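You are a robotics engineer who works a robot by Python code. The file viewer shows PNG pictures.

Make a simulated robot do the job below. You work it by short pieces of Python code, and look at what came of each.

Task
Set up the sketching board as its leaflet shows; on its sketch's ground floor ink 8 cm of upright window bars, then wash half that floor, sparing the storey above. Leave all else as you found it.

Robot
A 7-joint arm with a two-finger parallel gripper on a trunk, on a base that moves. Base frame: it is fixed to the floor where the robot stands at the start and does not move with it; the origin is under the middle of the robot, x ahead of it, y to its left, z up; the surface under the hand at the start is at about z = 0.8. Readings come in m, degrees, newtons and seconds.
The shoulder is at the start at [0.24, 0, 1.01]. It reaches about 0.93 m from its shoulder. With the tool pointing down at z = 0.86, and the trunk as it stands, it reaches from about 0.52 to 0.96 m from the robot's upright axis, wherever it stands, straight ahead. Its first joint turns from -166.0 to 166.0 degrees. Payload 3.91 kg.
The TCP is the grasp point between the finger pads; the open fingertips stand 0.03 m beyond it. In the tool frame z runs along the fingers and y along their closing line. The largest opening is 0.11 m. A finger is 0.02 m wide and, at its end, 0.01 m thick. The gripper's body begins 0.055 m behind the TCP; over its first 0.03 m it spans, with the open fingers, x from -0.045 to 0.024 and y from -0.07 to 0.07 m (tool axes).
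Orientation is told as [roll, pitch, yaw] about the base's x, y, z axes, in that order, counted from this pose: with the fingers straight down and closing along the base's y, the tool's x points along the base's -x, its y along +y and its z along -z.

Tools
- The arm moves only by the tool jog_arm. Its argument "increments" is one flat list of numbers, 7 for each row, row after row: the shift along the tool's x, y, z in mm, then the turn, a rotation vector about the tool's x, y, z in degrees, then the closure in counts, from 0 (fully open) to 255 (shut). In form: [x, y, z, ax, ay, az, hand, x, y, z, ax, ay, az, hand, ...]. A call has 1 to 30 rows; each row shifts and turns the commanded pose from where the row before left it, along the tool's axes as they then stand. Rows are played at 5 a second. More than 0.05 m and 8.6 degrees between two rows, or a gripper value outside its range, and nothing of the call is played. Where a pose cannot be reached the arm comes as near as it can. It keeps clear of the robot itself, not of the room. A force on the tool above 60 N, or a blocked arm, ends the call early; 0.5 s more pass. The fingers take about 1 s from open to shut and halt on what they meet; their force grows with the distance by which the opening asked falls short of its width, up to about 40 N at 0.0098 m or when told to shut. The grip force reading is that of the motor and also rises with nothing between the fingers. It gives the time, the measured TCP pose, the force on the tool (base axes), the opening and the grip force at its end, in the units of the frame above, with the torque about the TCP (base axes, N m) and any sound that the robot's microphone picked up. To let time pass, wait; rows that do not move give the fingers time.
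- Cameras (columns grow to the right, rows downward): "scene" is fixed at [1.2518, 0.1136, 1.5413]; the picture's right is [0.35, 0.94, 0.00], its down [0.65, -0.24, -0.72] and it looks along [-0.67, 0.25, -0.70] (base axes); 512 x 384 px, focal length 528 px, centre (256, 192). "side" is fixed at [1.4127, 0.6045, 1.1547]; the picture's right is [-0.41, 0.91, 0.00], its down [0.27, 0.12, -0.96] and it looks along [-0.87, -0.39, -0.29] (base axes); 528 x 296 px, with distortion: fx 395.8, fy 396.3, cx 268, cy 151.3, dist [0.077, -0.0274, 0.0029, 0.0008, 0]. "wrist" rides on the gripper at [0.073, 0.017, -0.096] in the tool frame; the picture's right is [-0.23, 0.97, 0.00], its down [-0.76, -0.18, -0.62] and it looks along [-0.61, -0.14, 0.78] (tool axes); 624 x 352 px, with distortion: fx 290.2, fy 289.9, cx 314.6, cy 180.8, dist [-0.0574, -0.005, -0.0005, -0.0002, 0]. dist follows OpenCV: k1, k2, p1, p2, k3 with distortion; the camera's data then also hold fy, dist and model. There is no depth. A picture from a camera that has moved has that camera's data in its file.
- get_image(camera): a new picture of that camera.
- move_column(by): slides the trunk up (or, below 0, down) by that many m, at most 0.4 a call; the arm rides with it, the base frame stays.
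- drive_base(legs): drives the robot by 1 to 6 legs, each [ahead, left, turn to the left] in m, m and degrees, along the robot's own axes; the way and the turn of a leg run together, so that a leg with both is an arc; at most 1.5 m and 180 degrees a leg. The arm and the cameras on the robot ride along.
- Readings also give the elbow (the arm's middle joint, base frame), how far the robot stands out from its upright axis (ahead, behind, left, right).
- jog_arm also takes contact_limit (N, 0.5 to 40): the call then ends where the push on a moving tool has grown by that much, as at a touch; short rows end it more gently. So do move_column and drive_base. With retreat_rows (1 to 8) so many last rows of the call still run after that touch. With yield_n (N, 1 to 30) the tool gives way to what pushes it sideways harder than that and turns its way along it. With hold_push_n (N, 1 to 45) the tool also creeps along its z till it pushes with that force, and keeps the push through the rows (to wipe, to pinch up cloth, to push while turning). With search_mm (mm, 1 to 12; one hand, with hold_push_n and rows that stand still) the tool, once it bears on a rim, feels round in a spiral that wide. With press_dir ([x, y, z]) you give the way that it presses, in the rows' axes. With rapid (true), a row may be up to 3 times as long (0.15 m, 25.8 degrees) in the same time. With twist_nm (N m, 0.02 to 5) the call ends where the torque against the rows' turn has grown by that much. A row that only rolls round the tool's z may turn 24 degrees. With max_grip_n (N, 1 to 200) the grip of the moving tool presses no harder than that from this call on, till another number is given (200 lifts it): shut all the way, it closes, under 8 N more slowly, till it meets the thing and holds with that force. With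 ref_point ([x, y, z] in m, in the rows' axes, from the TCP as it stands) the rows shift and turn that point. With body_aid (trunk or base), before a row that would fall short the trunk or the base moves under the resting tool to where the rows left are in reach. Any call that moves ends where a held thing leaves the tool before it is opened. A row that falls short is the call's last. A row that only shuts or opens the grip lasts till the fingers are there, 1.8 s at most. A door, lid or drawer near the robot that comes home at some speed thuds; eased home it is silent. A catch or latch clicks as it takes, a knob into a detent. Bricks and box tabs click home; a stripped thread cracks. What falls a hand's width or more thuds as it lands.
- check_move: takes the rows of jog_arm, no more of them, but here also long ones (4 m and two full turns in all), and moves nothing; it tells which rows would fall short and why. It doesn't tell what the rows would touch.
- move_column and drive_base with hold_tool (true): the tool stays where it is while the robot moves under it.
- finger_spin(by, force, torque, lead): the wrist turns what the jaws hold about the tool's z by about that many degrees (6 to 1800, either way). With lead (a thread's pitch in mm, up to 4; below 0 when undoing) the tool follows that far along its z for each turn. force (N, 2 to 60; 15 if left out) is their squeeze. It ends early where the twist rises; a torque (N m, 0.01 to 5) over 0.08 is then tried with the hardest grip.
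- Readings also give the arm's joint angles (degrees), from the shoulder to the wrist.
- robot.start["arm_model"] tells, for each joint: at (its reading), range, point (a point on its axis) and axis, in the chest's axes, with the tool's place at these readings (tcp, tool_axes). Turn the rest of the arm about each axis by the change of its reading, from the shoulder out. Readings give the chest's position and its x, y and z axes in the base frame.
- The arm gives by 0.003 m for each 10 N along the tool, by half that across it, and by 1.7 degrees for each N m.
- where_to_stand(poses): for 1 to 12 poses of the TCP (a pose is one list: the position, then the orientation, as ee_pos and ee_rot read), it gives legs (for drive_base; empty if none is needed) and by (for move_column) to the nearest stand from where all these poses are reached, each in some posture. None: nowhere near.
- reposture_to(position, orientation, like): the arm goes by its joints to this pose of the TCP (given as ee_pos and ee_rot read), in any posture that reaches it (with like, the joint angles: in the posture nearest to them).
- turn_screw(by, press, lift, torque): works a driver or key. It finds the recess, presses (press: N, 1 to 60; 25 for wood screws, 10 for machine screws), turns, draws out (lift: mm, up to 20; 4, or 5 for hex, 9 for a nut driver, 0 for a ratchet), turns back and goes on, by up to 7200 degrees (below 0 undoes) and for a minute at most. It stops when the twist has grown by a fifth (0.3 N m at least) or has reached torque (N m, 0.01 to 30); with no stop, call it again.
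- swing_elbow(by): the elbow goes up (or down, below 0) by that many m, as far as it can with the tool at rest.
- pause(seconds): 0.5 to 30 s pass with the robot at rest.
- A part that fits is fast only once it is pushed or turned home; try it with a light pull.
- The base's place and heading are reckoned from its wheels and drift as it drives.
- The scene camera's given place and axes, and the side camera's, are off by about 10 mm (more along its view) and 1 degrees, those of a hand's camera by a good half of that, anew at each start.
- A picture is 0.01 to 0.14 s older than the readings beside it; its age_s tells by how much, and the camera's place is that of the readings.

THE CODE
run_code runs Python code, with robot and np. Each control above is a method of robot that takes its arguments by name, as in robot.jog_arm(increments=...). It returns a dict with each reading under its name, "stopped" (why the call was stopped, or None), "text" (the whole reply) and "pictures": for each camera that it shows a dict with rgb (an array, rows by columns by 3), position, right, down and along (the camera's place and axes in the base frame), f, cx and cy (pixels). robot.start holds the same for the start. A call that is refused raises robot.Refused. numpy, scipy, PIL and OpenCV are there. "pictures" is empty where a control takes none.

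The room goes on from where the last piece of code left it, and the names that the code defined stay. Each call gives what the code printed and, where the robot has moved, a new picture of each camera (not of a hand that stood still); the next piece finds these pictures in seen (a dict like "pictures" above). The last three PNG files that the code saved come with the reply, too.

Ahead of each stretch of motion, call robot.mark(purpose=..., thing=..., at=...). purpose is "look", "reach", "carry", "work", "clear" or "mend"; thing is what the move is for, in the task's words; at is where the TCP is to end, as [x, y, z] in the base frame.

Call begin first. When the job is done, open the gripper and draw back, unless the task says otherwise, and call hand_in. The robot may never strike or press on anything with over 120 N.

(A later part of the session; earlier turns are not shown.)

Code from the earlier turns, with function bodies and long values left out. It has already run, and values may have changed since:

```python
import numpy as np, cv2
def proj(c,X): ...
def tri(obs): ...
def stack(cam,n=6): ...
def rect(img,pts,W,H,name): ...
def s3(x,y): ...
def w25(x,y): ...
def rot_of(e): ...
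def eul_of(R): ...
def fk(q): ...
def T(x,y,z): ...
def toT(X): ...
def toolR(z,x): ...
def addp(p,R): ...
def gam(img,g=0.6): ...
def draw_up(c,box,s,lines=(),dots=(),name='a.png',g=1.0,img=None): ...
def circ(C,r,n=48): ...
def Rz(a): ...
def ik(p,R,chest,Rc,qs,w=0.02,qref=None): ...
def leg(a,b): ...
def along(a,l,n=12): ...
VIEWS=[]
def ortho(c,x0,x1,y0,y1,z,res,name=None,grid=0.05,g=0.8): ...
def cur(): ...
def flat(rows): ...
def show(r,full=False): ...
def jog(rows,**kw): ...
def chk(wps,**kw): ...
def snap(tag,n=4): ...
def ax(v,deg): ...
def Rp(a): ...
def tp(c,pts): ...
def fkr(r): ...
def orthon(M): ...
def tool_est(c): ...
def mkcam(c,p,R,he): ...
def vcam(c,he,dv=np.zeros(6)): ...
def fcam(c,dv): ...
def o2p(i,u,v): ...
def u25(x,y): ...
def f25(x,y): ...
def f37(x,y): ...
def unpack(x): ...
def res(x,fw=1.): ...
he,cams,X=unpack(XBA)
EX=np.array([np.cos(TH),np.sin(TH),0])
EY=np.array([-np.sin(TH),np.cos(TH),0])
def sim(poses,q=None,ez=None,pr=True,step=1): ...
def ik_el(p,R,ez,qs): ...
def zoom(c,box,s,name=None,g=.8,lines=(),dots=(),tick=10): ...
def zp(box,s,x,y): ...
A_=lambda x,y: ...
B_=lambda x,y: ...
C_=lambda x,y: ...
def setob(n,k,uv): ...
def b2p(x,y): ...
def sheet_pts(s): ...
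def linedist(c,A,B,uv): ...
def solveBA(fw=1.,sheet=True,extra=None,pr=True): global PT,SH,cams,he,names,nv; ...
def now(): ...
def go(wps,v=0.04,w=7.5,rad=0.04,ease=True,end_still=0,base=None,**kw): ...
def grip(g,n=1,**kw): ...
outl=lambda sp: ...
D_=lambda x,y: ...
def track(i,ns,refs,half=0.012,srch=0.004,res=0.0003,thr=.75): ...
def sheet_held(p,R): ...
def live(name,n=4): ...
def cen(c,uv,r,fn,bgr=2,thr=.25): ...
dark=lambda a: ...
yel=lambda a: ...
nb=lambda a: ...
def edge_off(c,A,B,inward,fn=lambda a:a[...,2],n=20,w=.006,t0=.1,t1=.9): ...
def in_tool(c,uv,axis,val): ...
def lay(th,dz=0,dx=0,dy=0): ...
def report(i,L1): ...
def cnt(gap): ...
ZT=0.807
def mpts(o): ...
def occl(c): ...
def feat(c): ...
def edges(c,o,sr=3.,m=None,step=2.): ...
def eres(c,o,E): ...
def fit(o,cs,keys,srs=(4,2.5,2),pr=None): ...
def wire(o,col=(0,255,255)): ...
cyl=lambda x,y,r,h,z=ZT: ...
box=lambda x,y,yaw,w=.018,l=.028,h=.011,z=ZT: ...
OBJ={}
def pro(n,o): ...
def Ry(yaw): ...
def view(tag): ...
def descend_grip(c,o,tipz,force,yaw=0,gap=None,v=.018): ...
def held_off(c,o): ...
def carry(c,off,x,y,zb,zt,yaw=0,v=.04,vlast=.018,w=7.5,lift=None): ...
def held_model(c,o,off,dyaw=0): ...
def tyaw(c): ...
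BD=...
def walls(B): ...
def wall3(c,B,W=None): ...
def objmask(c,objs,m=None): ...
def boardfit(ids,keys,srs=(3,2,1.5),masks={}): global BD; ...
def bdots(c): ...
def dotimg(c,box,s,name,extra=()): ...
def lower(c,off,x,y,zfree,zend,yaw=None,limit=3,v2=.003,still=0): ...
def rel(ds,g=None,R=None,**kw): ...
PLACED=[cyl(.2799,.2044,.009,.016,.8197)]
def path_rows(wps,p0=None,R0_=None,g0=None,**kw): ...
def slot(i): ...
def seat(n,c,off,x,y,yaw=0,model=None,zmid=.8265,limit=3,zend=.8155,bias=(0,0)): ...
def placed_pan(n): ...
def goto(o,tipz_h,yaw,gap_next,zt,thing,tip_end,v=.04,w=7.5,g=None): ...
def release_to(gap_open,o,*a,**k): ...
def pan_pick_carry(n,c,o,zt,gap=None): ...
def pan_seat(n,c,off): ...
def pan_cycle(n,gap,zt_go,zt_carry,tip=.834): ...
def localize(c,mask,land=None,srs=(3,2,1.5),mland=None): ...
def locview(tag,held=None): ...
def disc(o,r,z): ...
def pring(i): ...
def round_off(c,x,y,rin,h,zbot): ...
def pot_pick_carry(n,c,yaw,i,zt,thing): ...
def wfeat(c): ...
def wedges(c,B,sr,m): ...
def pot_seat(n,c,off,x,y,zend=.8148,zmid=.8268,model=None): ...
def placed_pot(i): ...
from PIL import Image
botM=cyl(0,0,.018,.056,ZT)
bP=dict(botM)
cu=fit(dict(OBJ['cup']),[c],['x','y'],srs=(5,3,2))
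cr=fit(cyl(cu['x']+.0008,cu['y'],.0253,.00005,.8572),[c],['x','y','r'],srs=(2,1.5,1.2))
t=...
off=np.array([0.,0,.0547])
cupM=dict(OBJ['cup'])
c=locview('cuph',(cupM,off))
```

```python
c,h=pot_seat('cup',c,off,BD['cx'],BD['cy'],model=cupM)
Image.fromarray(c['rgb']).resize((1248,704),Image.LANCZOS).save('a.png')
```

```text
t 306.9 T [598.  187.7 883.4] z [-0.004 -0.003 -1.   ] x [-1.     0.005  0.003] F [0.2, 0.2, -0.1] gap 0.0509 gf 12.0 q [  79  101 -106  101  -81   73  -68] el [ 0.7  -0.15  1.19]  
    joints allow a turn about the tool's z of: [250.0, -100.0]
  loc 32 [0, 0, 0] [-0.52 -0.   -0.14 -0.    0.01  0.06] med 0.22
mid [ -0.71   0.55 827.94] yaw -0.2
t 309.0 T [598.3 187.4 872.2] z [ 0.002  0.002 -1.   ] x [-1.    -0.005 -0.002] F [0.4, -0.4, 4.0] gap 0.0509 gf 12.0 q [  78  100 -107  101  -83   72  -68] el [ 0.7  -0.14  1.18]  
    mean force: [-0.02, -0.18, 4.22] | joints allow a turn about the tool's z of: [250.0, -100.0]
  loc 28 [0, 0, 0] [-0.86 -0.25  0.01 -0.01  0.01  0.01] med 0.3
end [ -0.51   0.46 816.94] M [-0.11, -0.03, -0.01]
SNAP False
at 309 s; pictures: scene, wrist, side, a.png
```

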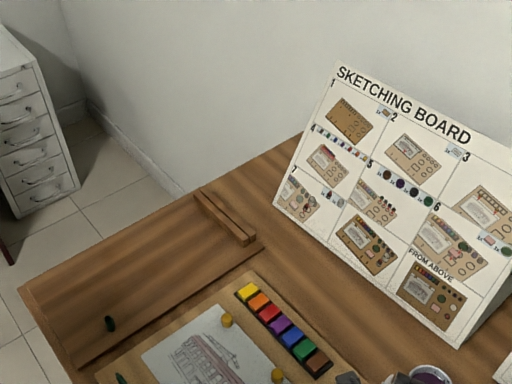

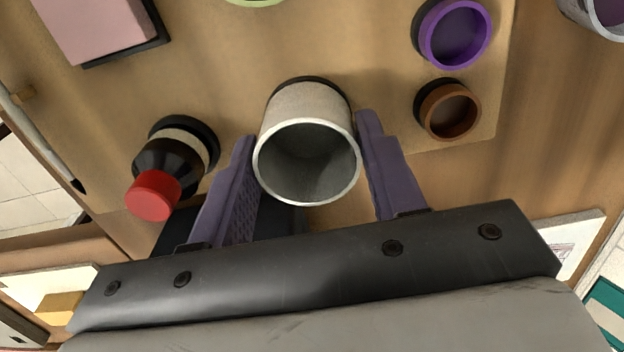

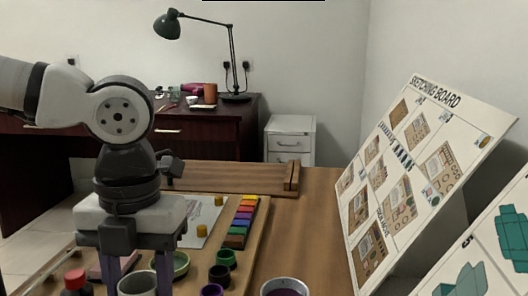

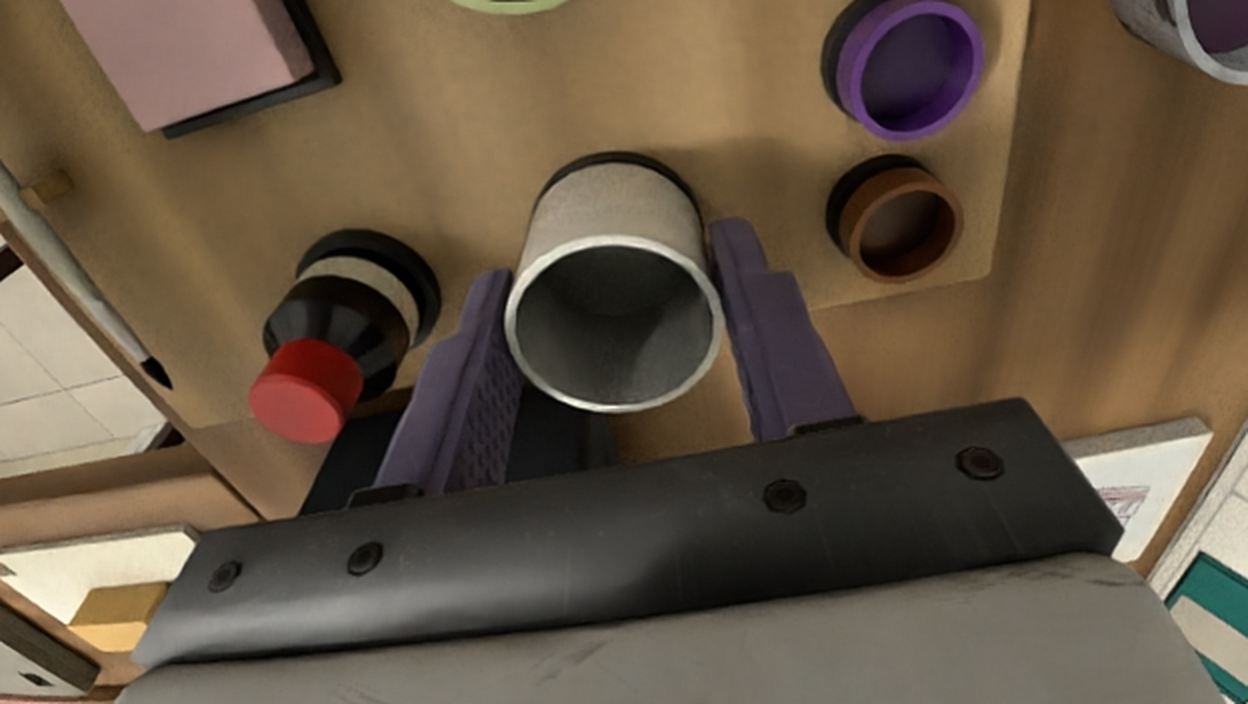

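```python
cP=dict(cupM); cP.update(x=BD['cx'],y=BD['cy'],z=.8175); PLACED.append(cP)
tags=[v.get('tag') if isinstance(v,dict) else v for v in VIEWS]
print([(i,t) for i,t in enumerate(tags)][:36])
# which views see the ground floor / pen, and how finely
def scale(c,X):
    a=proj(c,X)[0]; return a,np.linalg.norm(proj(c,X+.001*EX)[0]-a),np.linalg.norm(proj(c,X+.001*EY)[0]-a)
for i,t in enumerate(tags):
    cc=cams[i]; out=[]
    for X in (T(.28,.118,.8198),T(.34,.115,.8198),T(.40,.112,.8198),T(.26,.029,.83),T(.37,.029,.83)):
        if (X-cc['position'])@cc['along']<0.02: out.append('-'); continue
        a,sx,sy=scale(cc,X); m=occl(cc)
        ok=0<=a[0]<624 and 0<=a[1]<352 and not m[int(a[1]),int(a[0])]
        out.append('%.1f/%.1f'%(sx,sy) if ok else '-')
    if any(o!='-' for o in out): print(i,t,out)
```

```text
[(0, 'stand'), (1, 'face'), (2, 'pins'), (3, 'mid'), (4, 'pre'), (5, 'gripped'), (6, 'hover'), (7, 'laid'), (8, 'laid2'), (9, 'opened'), (10, 'out'), (11, 'cap1'), (12, 'cap1g'), (13, 'pin1h'), (14, 'pin1d'), (15, 'pin1e'), (16, 'cap2'), (17, 'cap2g'), (18, 'pin2h'), (19, 'pin2d'), (20, 'brown'), (21, 'browng'), (22, 'brownh'), (23, 'brownm'), (24, 'browns'), (25, 'brownp'), (26, 'green'), (27, 'green'), (28, 'greeng'), (29, 'greenh'), (30, 'greenm'), (31, 'greens'), (32, 'brownpress'), (33, 'brownpress2'), (34, 'blue'), (35, 'blueg')]
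0 stand ['0.6/0.5', '0.5/0.5', '0.5/0.6', '0.6/0.7', '0.6/0.7']
2 pins ['1.1/1.1', '0.9/1.0', '0.7/0.9', '1.2/1.0', '-']
3 mid ['1.0/0.9', '-', '-', '1.0/0.8', '-']
4 pre ['-', '-', '-', '1.2/0.7', '-']
6 hover ['0.6/0.9', '0.8/1.0', '1.2/1.0', '0.6/0.6', '0.9/0.6']
7 laid ['0.6/0.9', '0.8/1.0', '1.2/1.0', '-', '0.9/0.6']
8 laid2 ['0.6/0.9', '0.8/1.0', '1.1/0.9', '-', '0.9/0.6']
9 opened ['0.6/1.0', '0.8/1.0', '1.2/1.0', '0.6/0.6', '0.9/0.6']
10 out ['0.5/0.9', '0.7/1.0', '1.0/1.0', '0.5/0.6', '0.8/0.6']
13 pin1h ['1.4/1.3', '1.0/1.2', '-', '1.6/1.1', '0.9/1.0']
14 pin1d ['1.6/1.5', '1.1/1.3', '-', '1.8/1.2', '-']
15 pin1e ['1.6/1.5', '1.1/1.3', '-', '1.8/1.2', '-']
18 pin2h ['-', '2.0/1.6', '1.4/1.3', '-', '1.6/1.1']
19 pin2d ['-', '2.3/1.8', '1.6/1.5', '-', '1.8/1.2']
22 brownh ['-', '2.1/1.3', '1.6/1.2', '-', '-']
23 brownm ['-', '-', '1.7/1.3', '-', '-']
24 browns ['-', '-', '1.8/1.3', '-', '-']
25 brownp ['-', '-', '1.8/1.3', '-', '-']
26 green ['-', '-', '1.7/1.3', '-', '-']
29 greenh ['-', '1.9/1.3', '1.4/1.2', '-', '-']
30 greenm ['-', '2.0/1.3', '1.5/1.2', '-', '-']
31 greens ['-', '2.1/1.3', '1.5/1.2', '-', '-']
32 brownpress ['-', '-', '1.7/1.3', '-', '-']
33 brownpress2 ['-', '-', '1.7/1.3', '-', '-']
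36 blueh ['2.0/1.3', '1.7/1.2', '1.2/1.1', '-', '1.4/0.9']
37 bluem ['-', '1.8/1.3', '1.3/1.2', '-', '-']
38 blues ['-', '1.8/1.3', '1.3/1.2', '-', '-']
41 purpleh ['1.9/1.3', '1.4/1.2', '1.1/1.1', '-', '1.2/0.9']
42 purplem ['2.0/1.4', '1.5/1.2', '1.1/1.1', '-', '1.3/0.9']
43 purples ['2.1/1.4', '1.6/1.3', '1.1/1.1', '-', '1.3/0.9']
46 redh ['1.7/1.3', '1.3/1.1', '0.9/1.0', '-', '1.1/0.9']
47 redm ['1.9/1.3', '1.4/1.2', '-', '-', '1.2/0.9']
48 reds ['1.9/1.3', '1.4/1.2', '-', '-', '1.2/0.9']
51 orangeh ['1.5/1.2', '1.1/1.1', '-', '-', '1.0/0.9']
52 orangem ['1.6/1.3', '1.1/1.1', '-', '-', '1.0/0.9']
53 oranges ['1.6/1.3', '1.2/1.1', '-', '-', '1.1/0.9']
56 yellowh ['1.3/1.2', '1.0/1.0', '-', '1.4/0.9', '-']
57 yellowm ['1.4/1.2', '-', '-', '-', '-']
58 yellows ['1.4/1.2', '-', '-', '-', '-']
77 potGh ['-', '-', '2.0/1.3', '-', '-']
at 309 s; pictures: none, as the robot has not moved
```

```python
ZS=.8198
def orth_w(cc,x0,x1,y0,y1,res,z=ZS,extra=None):
    u,v=np.meshgrid(np.arange(int(round((x1-x0)/res)))*res,np.arange(int(round((y1-y0)/res)))*res)
    X=T(x0,y1,z)+u[...,None]*EX-v[...,None]*EY
    uv=proj(cc,X.reshape(-1,3)).reshape(*u.shape,2).astype(np.float32)
    im=cv2.remap(cc['rgb'],uv[...,0],uv[...,1],cv2.INTER_LANCZOS4).astype(np.float32)
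    m=occl(cc) if extra is None else (occl(cc)|extra)
    m=cv2.dilate(m.astype(np.uint8),np.ones((7,7),np.uint8)); m[:3]=1;m[-3:]=1;m[:,:3]=1;m[:,-3:]=1
    ok=cv2.remap(1-m,uv[...,0],uv[...,1],cv2.INTER_NEAREST,borderValue=0)
    ok=ok*(((X-cc['position'])@cc['along'])>.02)
    gx=np.linalg.norm(np.gradient(uv,axis=1),axis=2)/res/1000; gy=np.linalg.norm(np.gradient(uv,axis=0),axis=2)/res/1000
    return im,ok.astype(np.float32),gx*gy
x0,x1,y0,y1,res=.245,.435,.085,.185,.00012
ims={}
for i in (14,19,43,48,31,38): 
    im,ok,w=orth_w(cams[i],x0,x1,y0,y1,res); ims[i]=(im,ok,w)
def gridded(im,x0,x1,y0,y1,res,step=.01):
    im=np.ascontiguousarray(np.clip(im,0,255).astype(np.uint8))
    for x in np.arange(np.ceil(x0/step-1e-6)*step,x1,step):
        u=int(round((x-x0)/res)); cv2.line(im,(u,0),(u,8),(0,0,255),1); cv2.putText(im,'%.0f'%(x*1000),(u-12,20),0,.42,(0,0,255))
        cv2.line(im,(u,im.shape[0]-8),(u,im.shape[0]),(0,0,255),1); cv2.putText(im,'%.0f'%(x*1000),(u-12,im.shape[0]-12),0,.42,(0,0,255))
    for y in np.arange(np.ceil(y0/step-1e-6)*step,y1,step):
        v=int(round((y1-y)/res)); cv2.line(im,(0,v),(8,v),(0,0,255),1); cv2.putText(im,'%.0f'%(y*1000),(10,v+4),0,.42,(0,0,255))
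    return im
for n,i in zip('abc',(19,43,14)):
    im,ok,w=ims[i]; Image.fromarray(gridded(im*1.3*(ok[...,None]*.6+.4),x0,x1,y0,y1,res)).save(n+'.png')
```

```text
at 309 s; pictures: a.png, b.png, c.png
```

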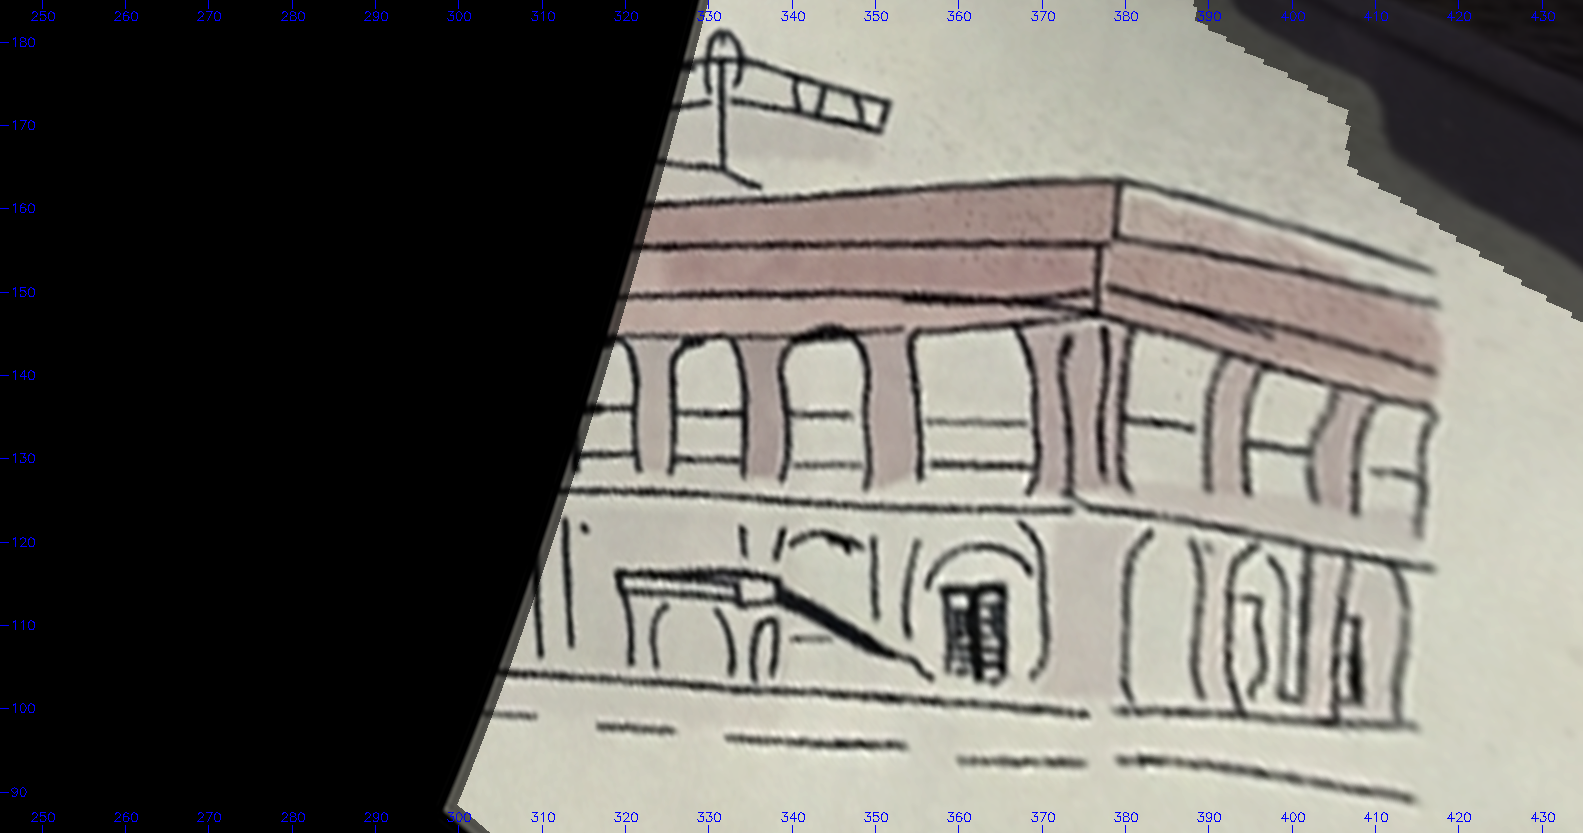

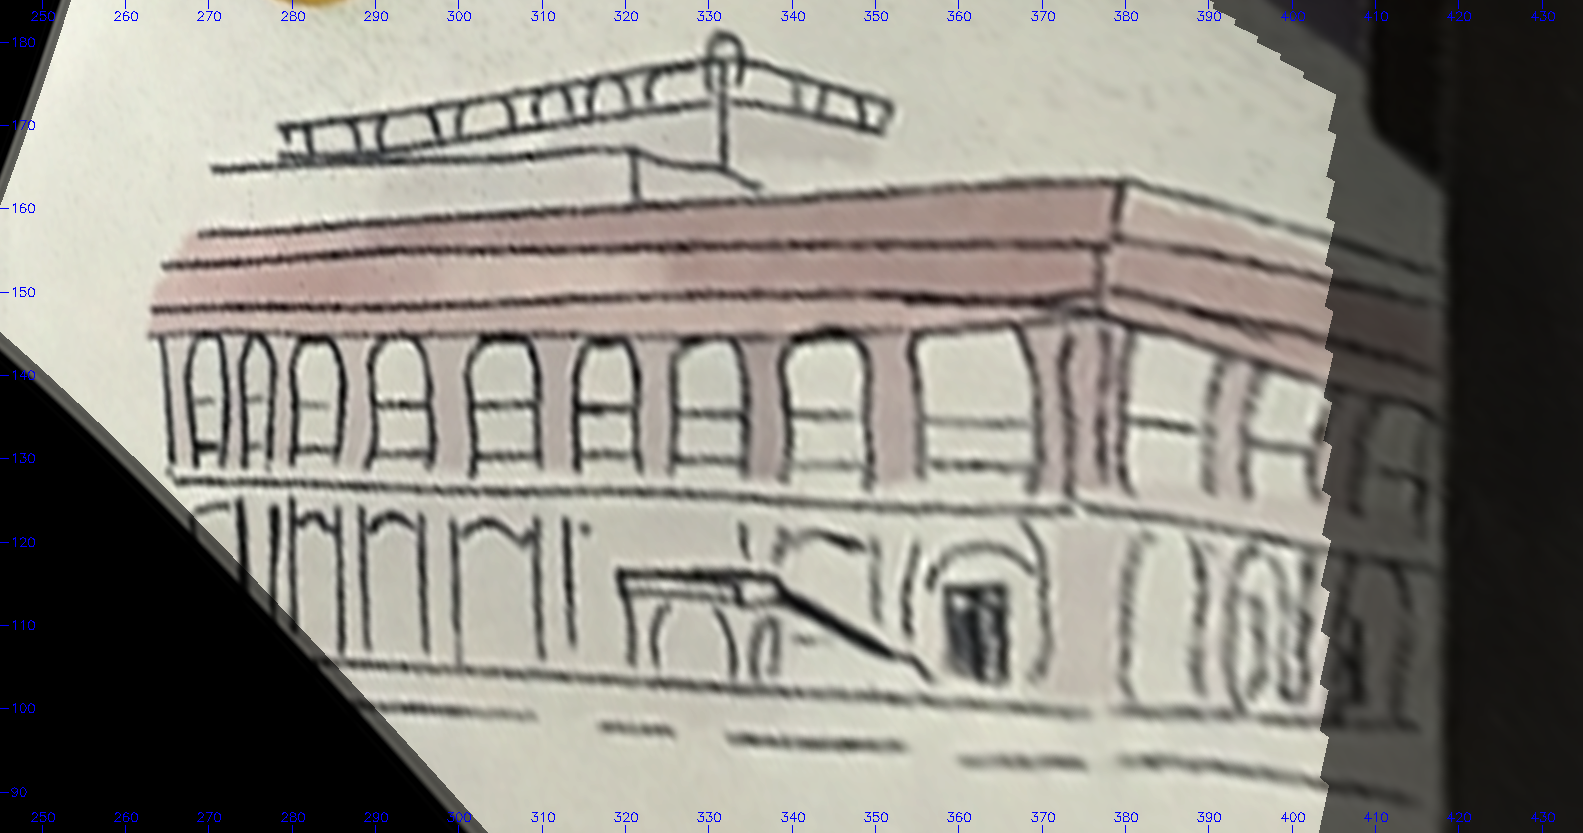

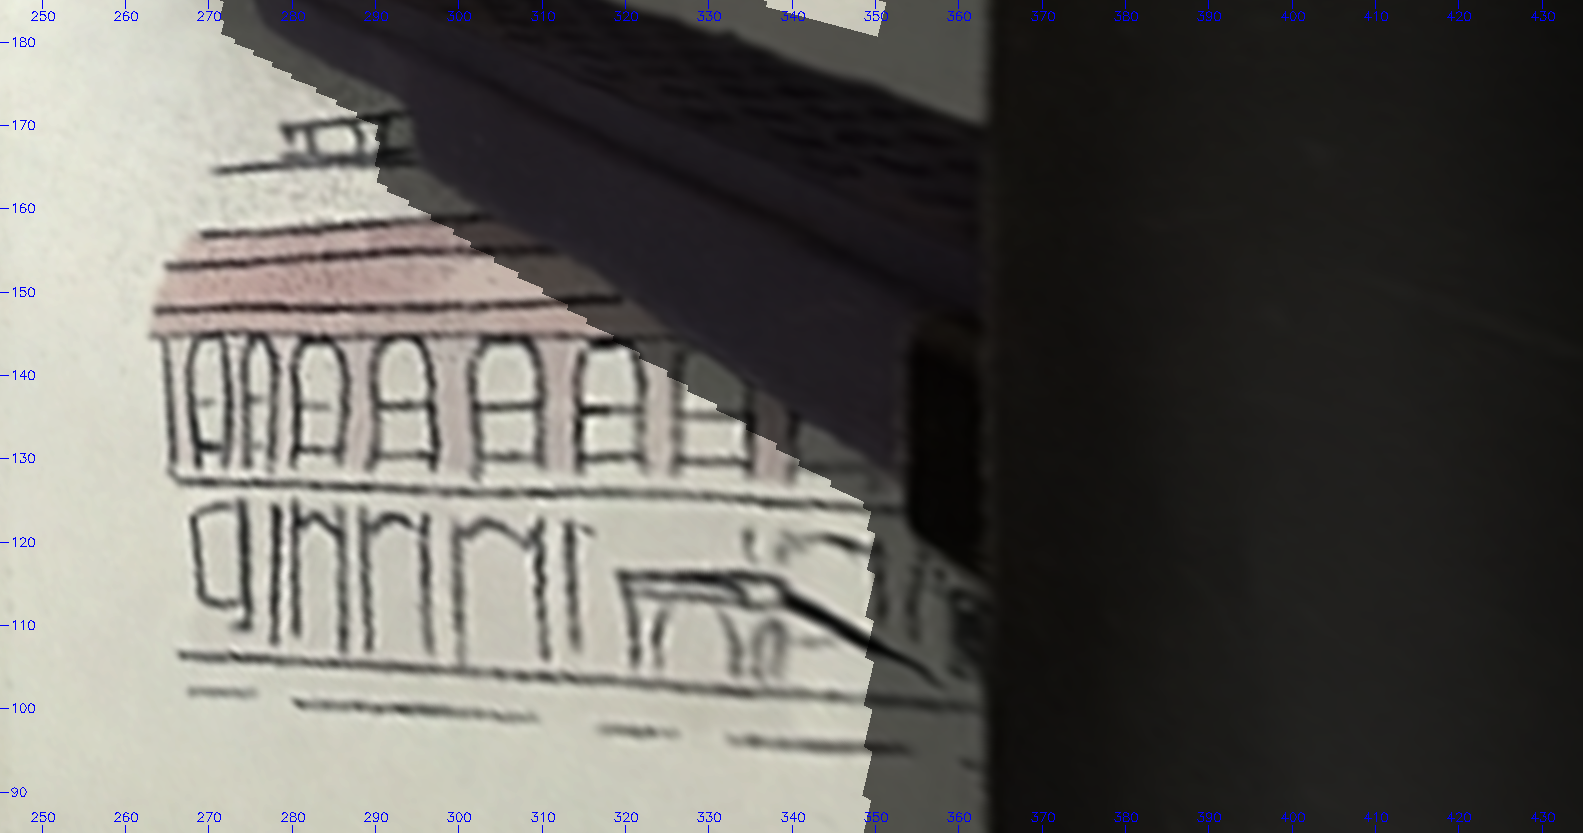

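```python
for i,t in enumerate(tags):
    cc=cams[i]; out=[]
    for X in (T(.68,.095,.85),T(.70,.06,.84),T(.70,.13,.84)):
        if (X-cc['position'])@cc['along']<0.02: out.append('-'); continue
        a,sx,sy=scale(cc,X); m=occl(cc)
        ok=0<=a[0]<624 and 0<=a[1]<352 and not m[int(a[1]),int(a[0])]
        out.append('(%d,%d) %.1f/%.1f'%(a[0],a[1],sx,sy) if ok else '-')
    if any(o!='-' for o in out): print(i,t,out)
Image.fromarray(cams[0]['rgb']).resize((1560,880),Image.LANCZOS).save('a.png')
Image.fromarray(cams[1]['rgb']).resize((1560,880),Image.LANCZOS).save('b.png')
Image.fromarray(robot.start['pictures']['wrist']['rgb']).resize((1248,704),Image.LANCZOS).save('c.png')
```

```text
0 stand ['(16,166) 0.4/0.6', '-', '(25,179) 0.4/0.5']
at 309 s; pictures: a.png, b.png, c.png
```

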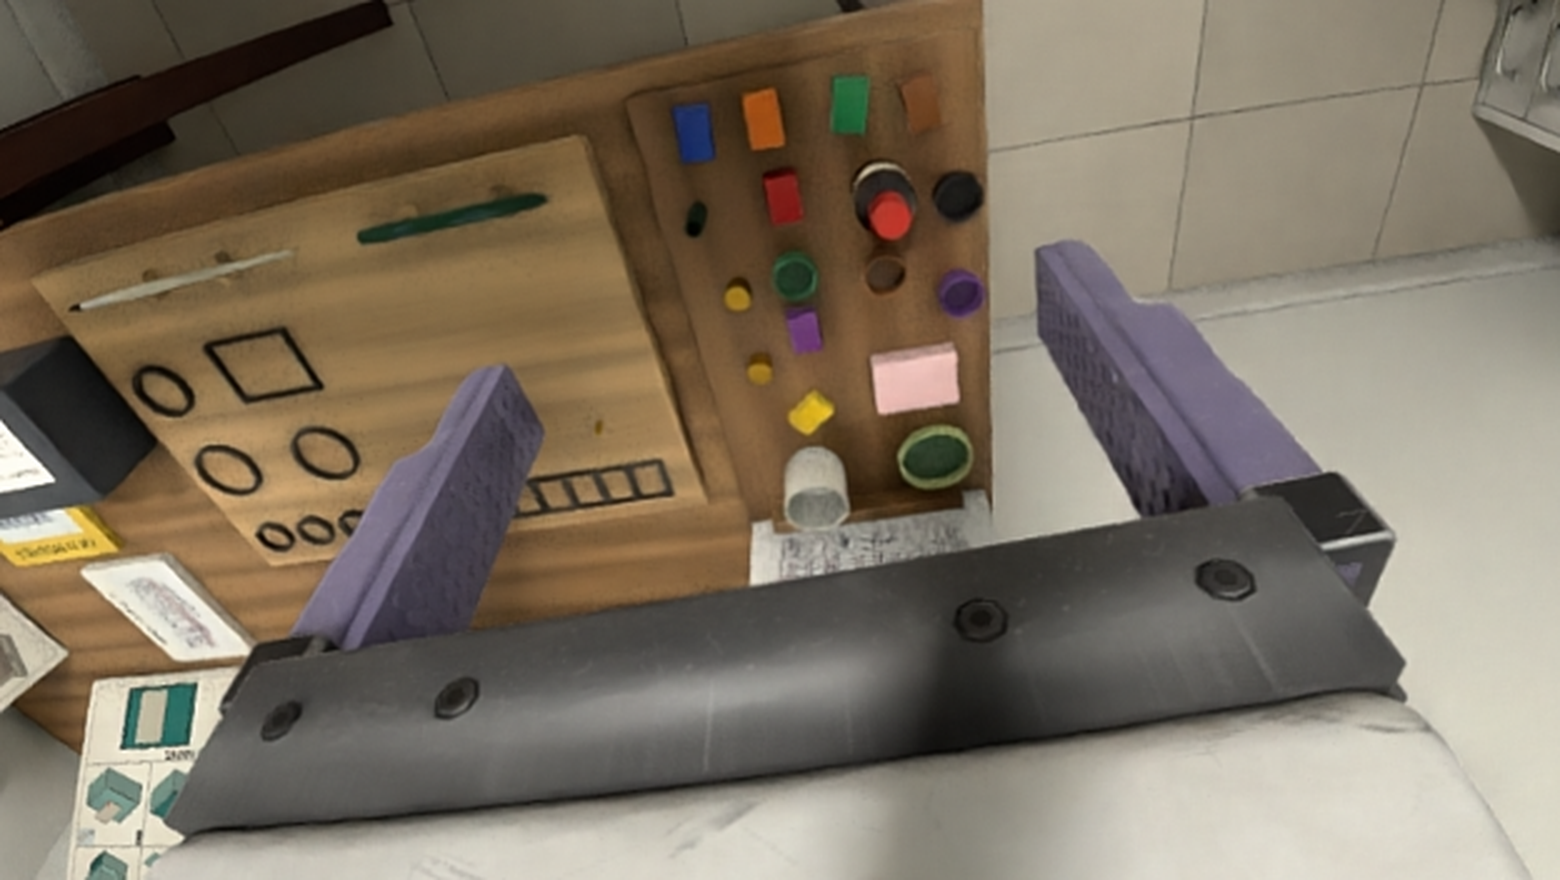

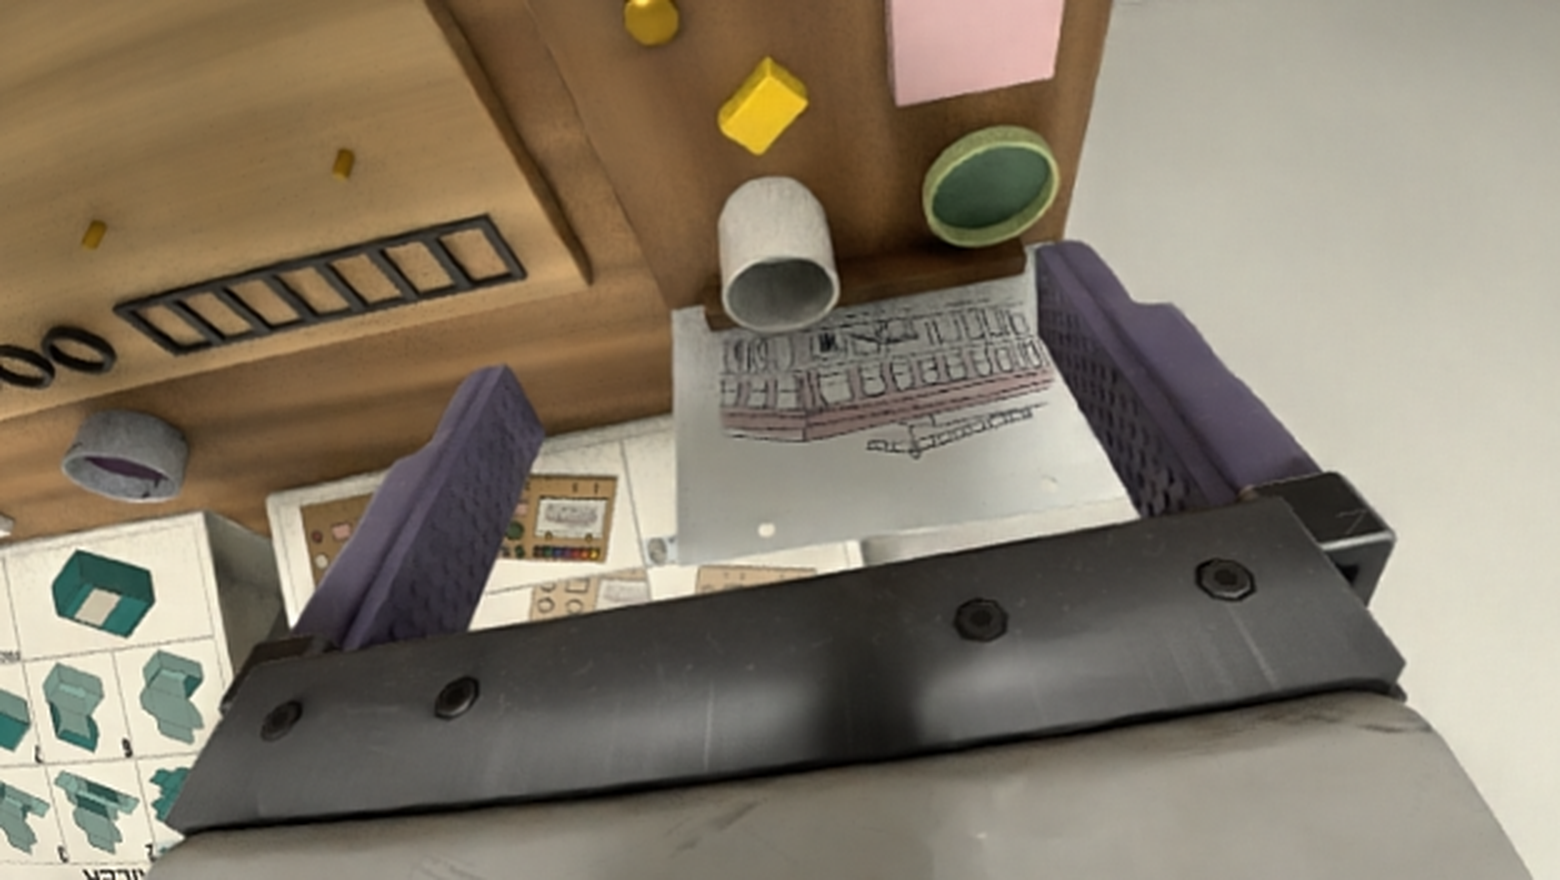

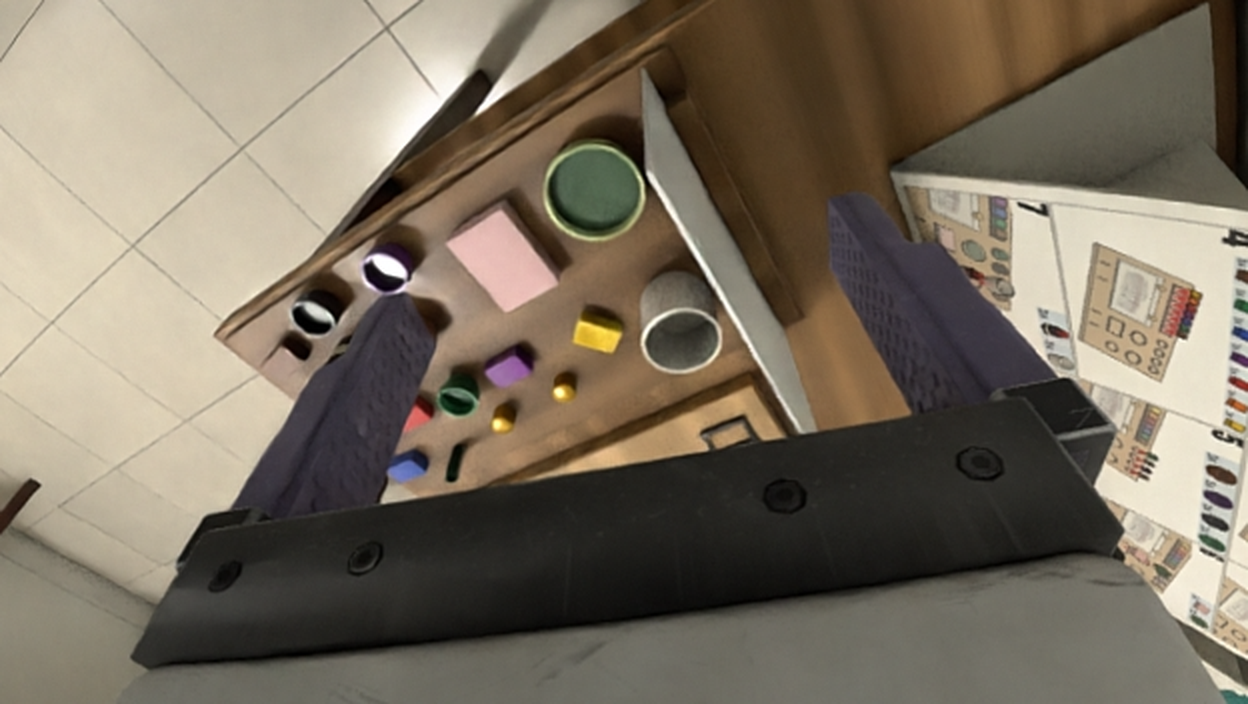

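```python
def pz(i,X,half,s):
    a=proj(cams[i],X)[0]; b=(int(max(0,a[0]-half[0])),int(max(0,a[1]-half[1])),int(min(624,a[0]+half[0])),int(min(352,a[1]+half[1])))
    return b
zoom(cams[14],(0,0,170,260),5,'a.png',g=.65)
zoom(cams[19],(0,0,200,330),4,'b.png',g=.65)
b=pz(2,T(.31,.029,.83),(100,50),8); print(b); zoom(cams[2],b,7,'c.png',g=.65)
```

```text
(52, 84, 252, 184)
at 309 s; pictures: a.png, b.png, c.png
```

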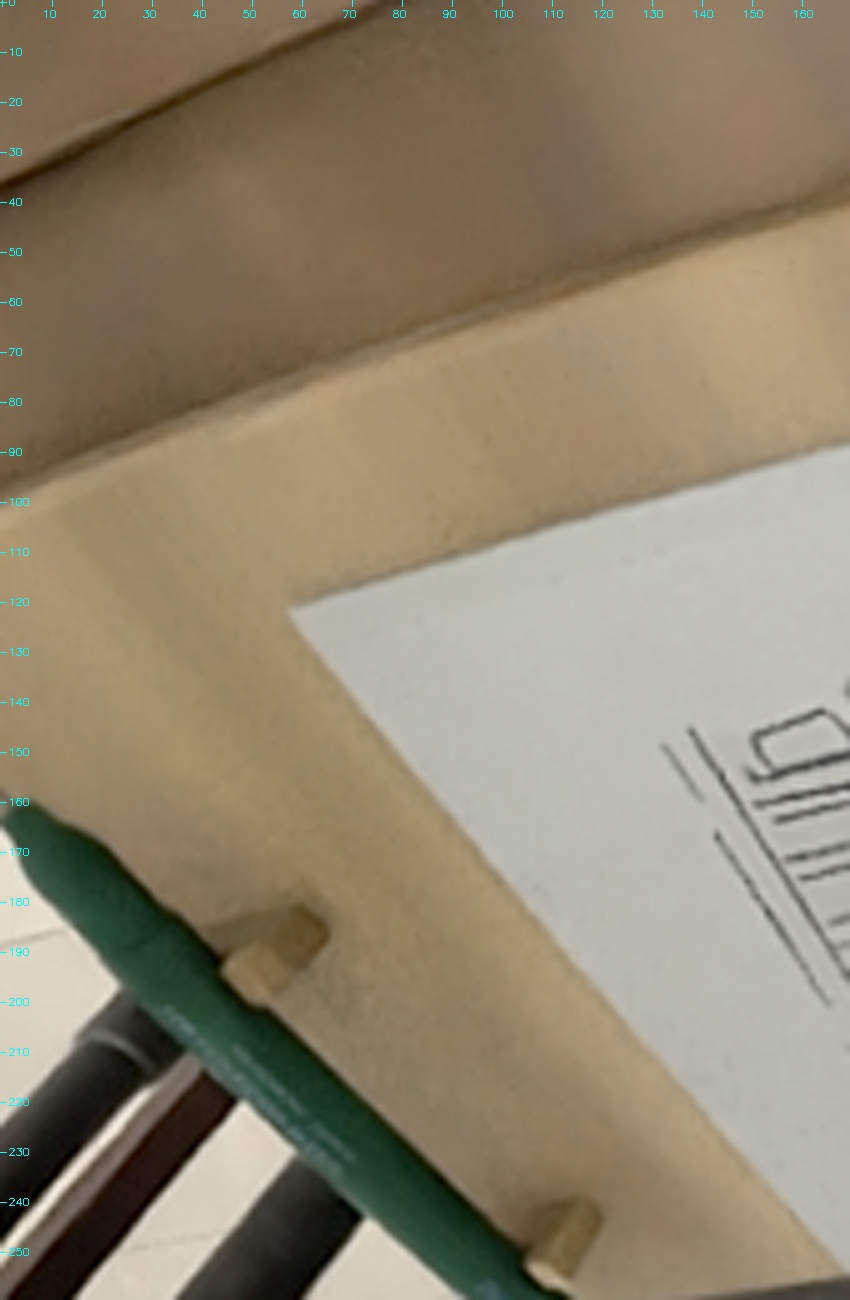

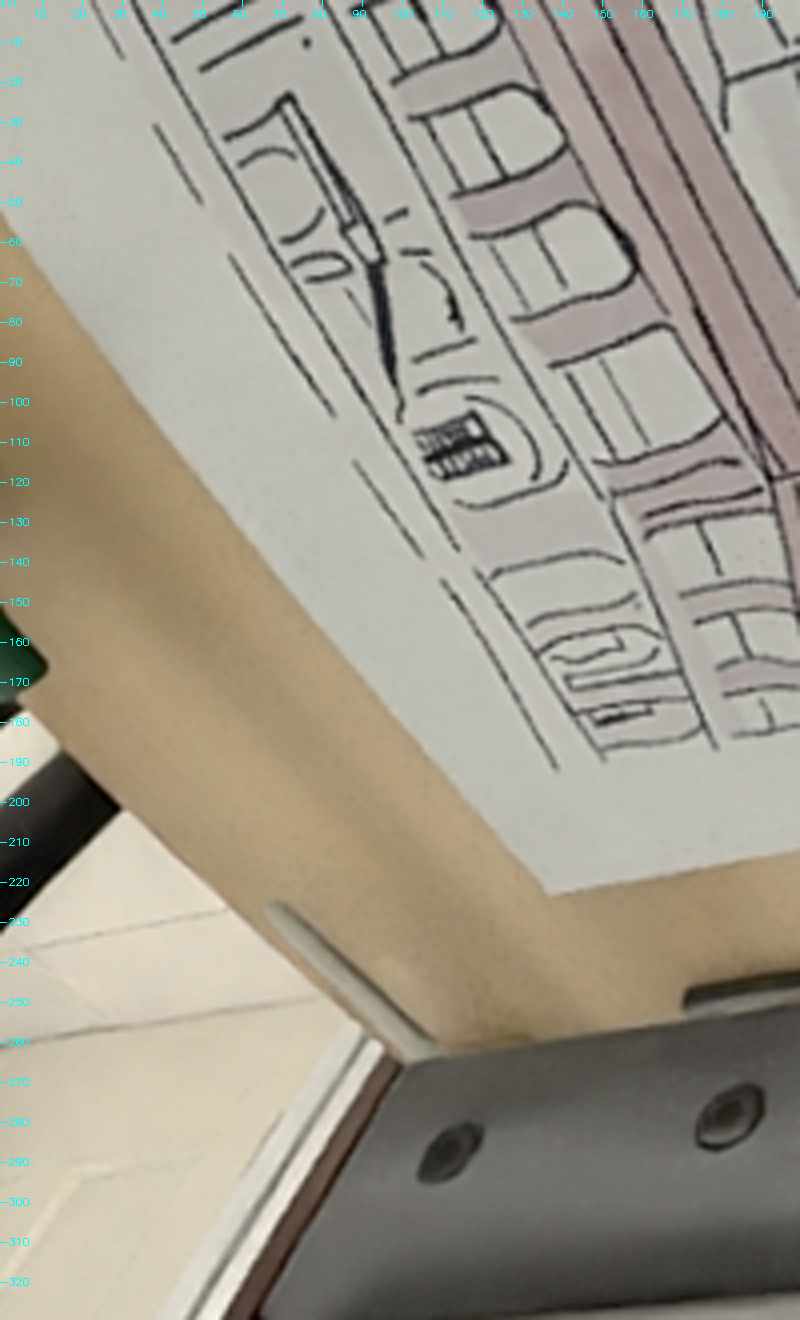

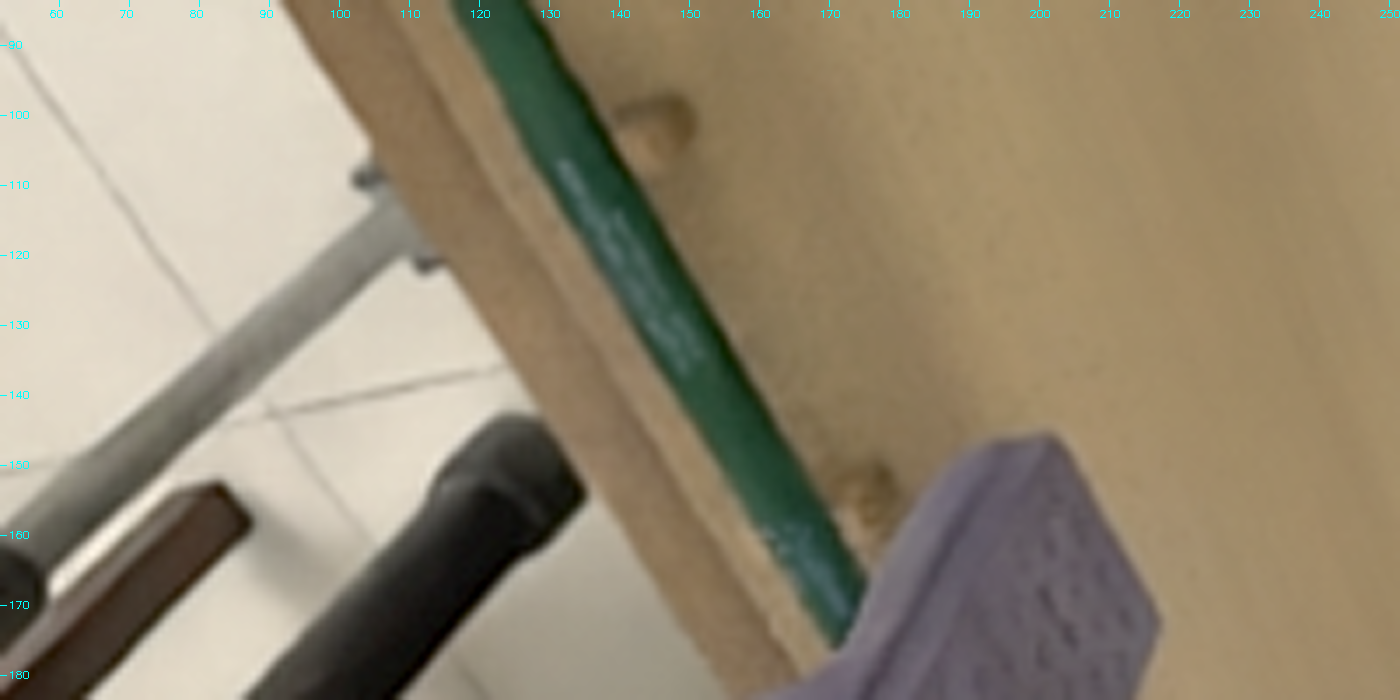

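```python
zoom(cams[0],(0,120,110,270),7,'a.png',g=.8)
from scipy.optimize import least_squares
from scipy.ndimage import map_coordinates, gaussian_filter
def rod_pts(cc,P,xs):
    # P: y,z,r,sy,sz (slopes per m about x0); returns silhouette points on both sides
    A=np.array([T(x,P['y']+P['sy']*(x-P['x0']),P['z']+P['sz']*(x-P['x0'])) for x in xs]); d=A[-1]-A[0]; d/=np.linalg.norm(d)
    v=A-cc['position']; v-=np.outer(v@d,d); D=np.linalg.norm(v,axis=1,keepdims=True); v/=D; n=np.cross(d,v); r=P['r']
    k=np.sqrt(1-(r/D)**2); return [A+s*r*k*n-r*r/D*v for s in(1,-1)],A
def rod_edges(cc,P,xs,sr,feat):
    F=gaussian_filter(feat(cc['rgb'].astype(float)),.6); S,A=rod_pts(cc,P,xs); a=proj(cc,A); m=occl(cc); out=[]
    for si,X in enumerate(S):
        uv=proj(cc,X); t=np.gradient(uv,axis=0); t/=np.linalg.norm(t,axis=1,keepdims=True); n=np.c_[-t[:,1],t[:,0]]; n*=np.sign(((uv-a)*n).sum(1))[:,None]
        for j in range(len(xs)):
            u,v=uv[j]
            if not(4<u<m.shape[1]-5 and 4<v<m.shape[0]-5) or m[int(v),int(u)]: continue
            s=np.arange(-sr,sr+.01,.1); pts=uv[j]+s[:,None]*n[j]; f=map_coordinates(F,[pts[:,1],pts[:,0]],order=3); g=np.gradient(f)*10; k=g.argmax()
            if 0<k<len(s)-1 and g[k]>5: out.append((si,j,pts[k],n[j]))
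    return out
def rod_fit(P,cs,xs,keys,feat,srs=(4,2.5,2)):
    P=dict(P)
    for sr in srs:
        E=[rod_edges(cc,P,xs,sr,feat) for cc in cs]; x0=np.array([P[k] for k in keys]); sc=np.array([.01 if k in('sy','sz') else .001 for k in keys])
        def f(x):
            Q=dict(P); Q.update(zip(keys,x0+x*sc)); R=[]
            for cc,e in zip(cs,E):
                S,_=rod_pts(cc,Q,xs); U=[proj(cc,X) for X in S]; R+=[(U[si][j]-p)@n for si,j,p,n in e]
            return np.r_[R,x*.03]
        s=least_squares(f,np.zeros(len(keys)),loss='cauchy',f_scale=.5); P.update(zip(keys,x0+s.x*sc))
    print({k:round(float(v)*1000,2) for k,v in P.items()},'med',round(float(np.median(np.abs(s.fun))),2),[len(e) for e in E]); return P
lumR=lambda im:im[...,0]
PEN=dict(x0=.31,y=.029,z=.830,r=.0055,sy=0.,sz=0.)
xs=np.arange(.285,.378,.003)
PEN=rod_fit(PEN,[cams[i] for i in(0,2,7,10,13,14,43,48,53,56)],xs,['y','z','r','sy','sz'],lumR)
PEN2=rod_fit(PEN,[cams[i] for i in(0,2,13,14,43,48,53,56)]+[live('side')],xs,['y','z','r','sy','sz'],lumR)
```

```text
{'x0': 310.0, 'y': 28.48, 'z': 831.69, 'r': 4.94, 'sy': -8.89, 'sz': -10.45} med 0.38 [63, 46, 30, 45, 57, 35, 6, 18, 38, 20]
{'x0': 310.0, 'y': 28.6, 'z': 831.92, 'r': 4.98, 'sy': -7.23, 'sz': -7.58} med 0.34 [62, 45, 57, 35, 6, 19, 35, 6, 21]
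at 309 s; pictures: a.png
```

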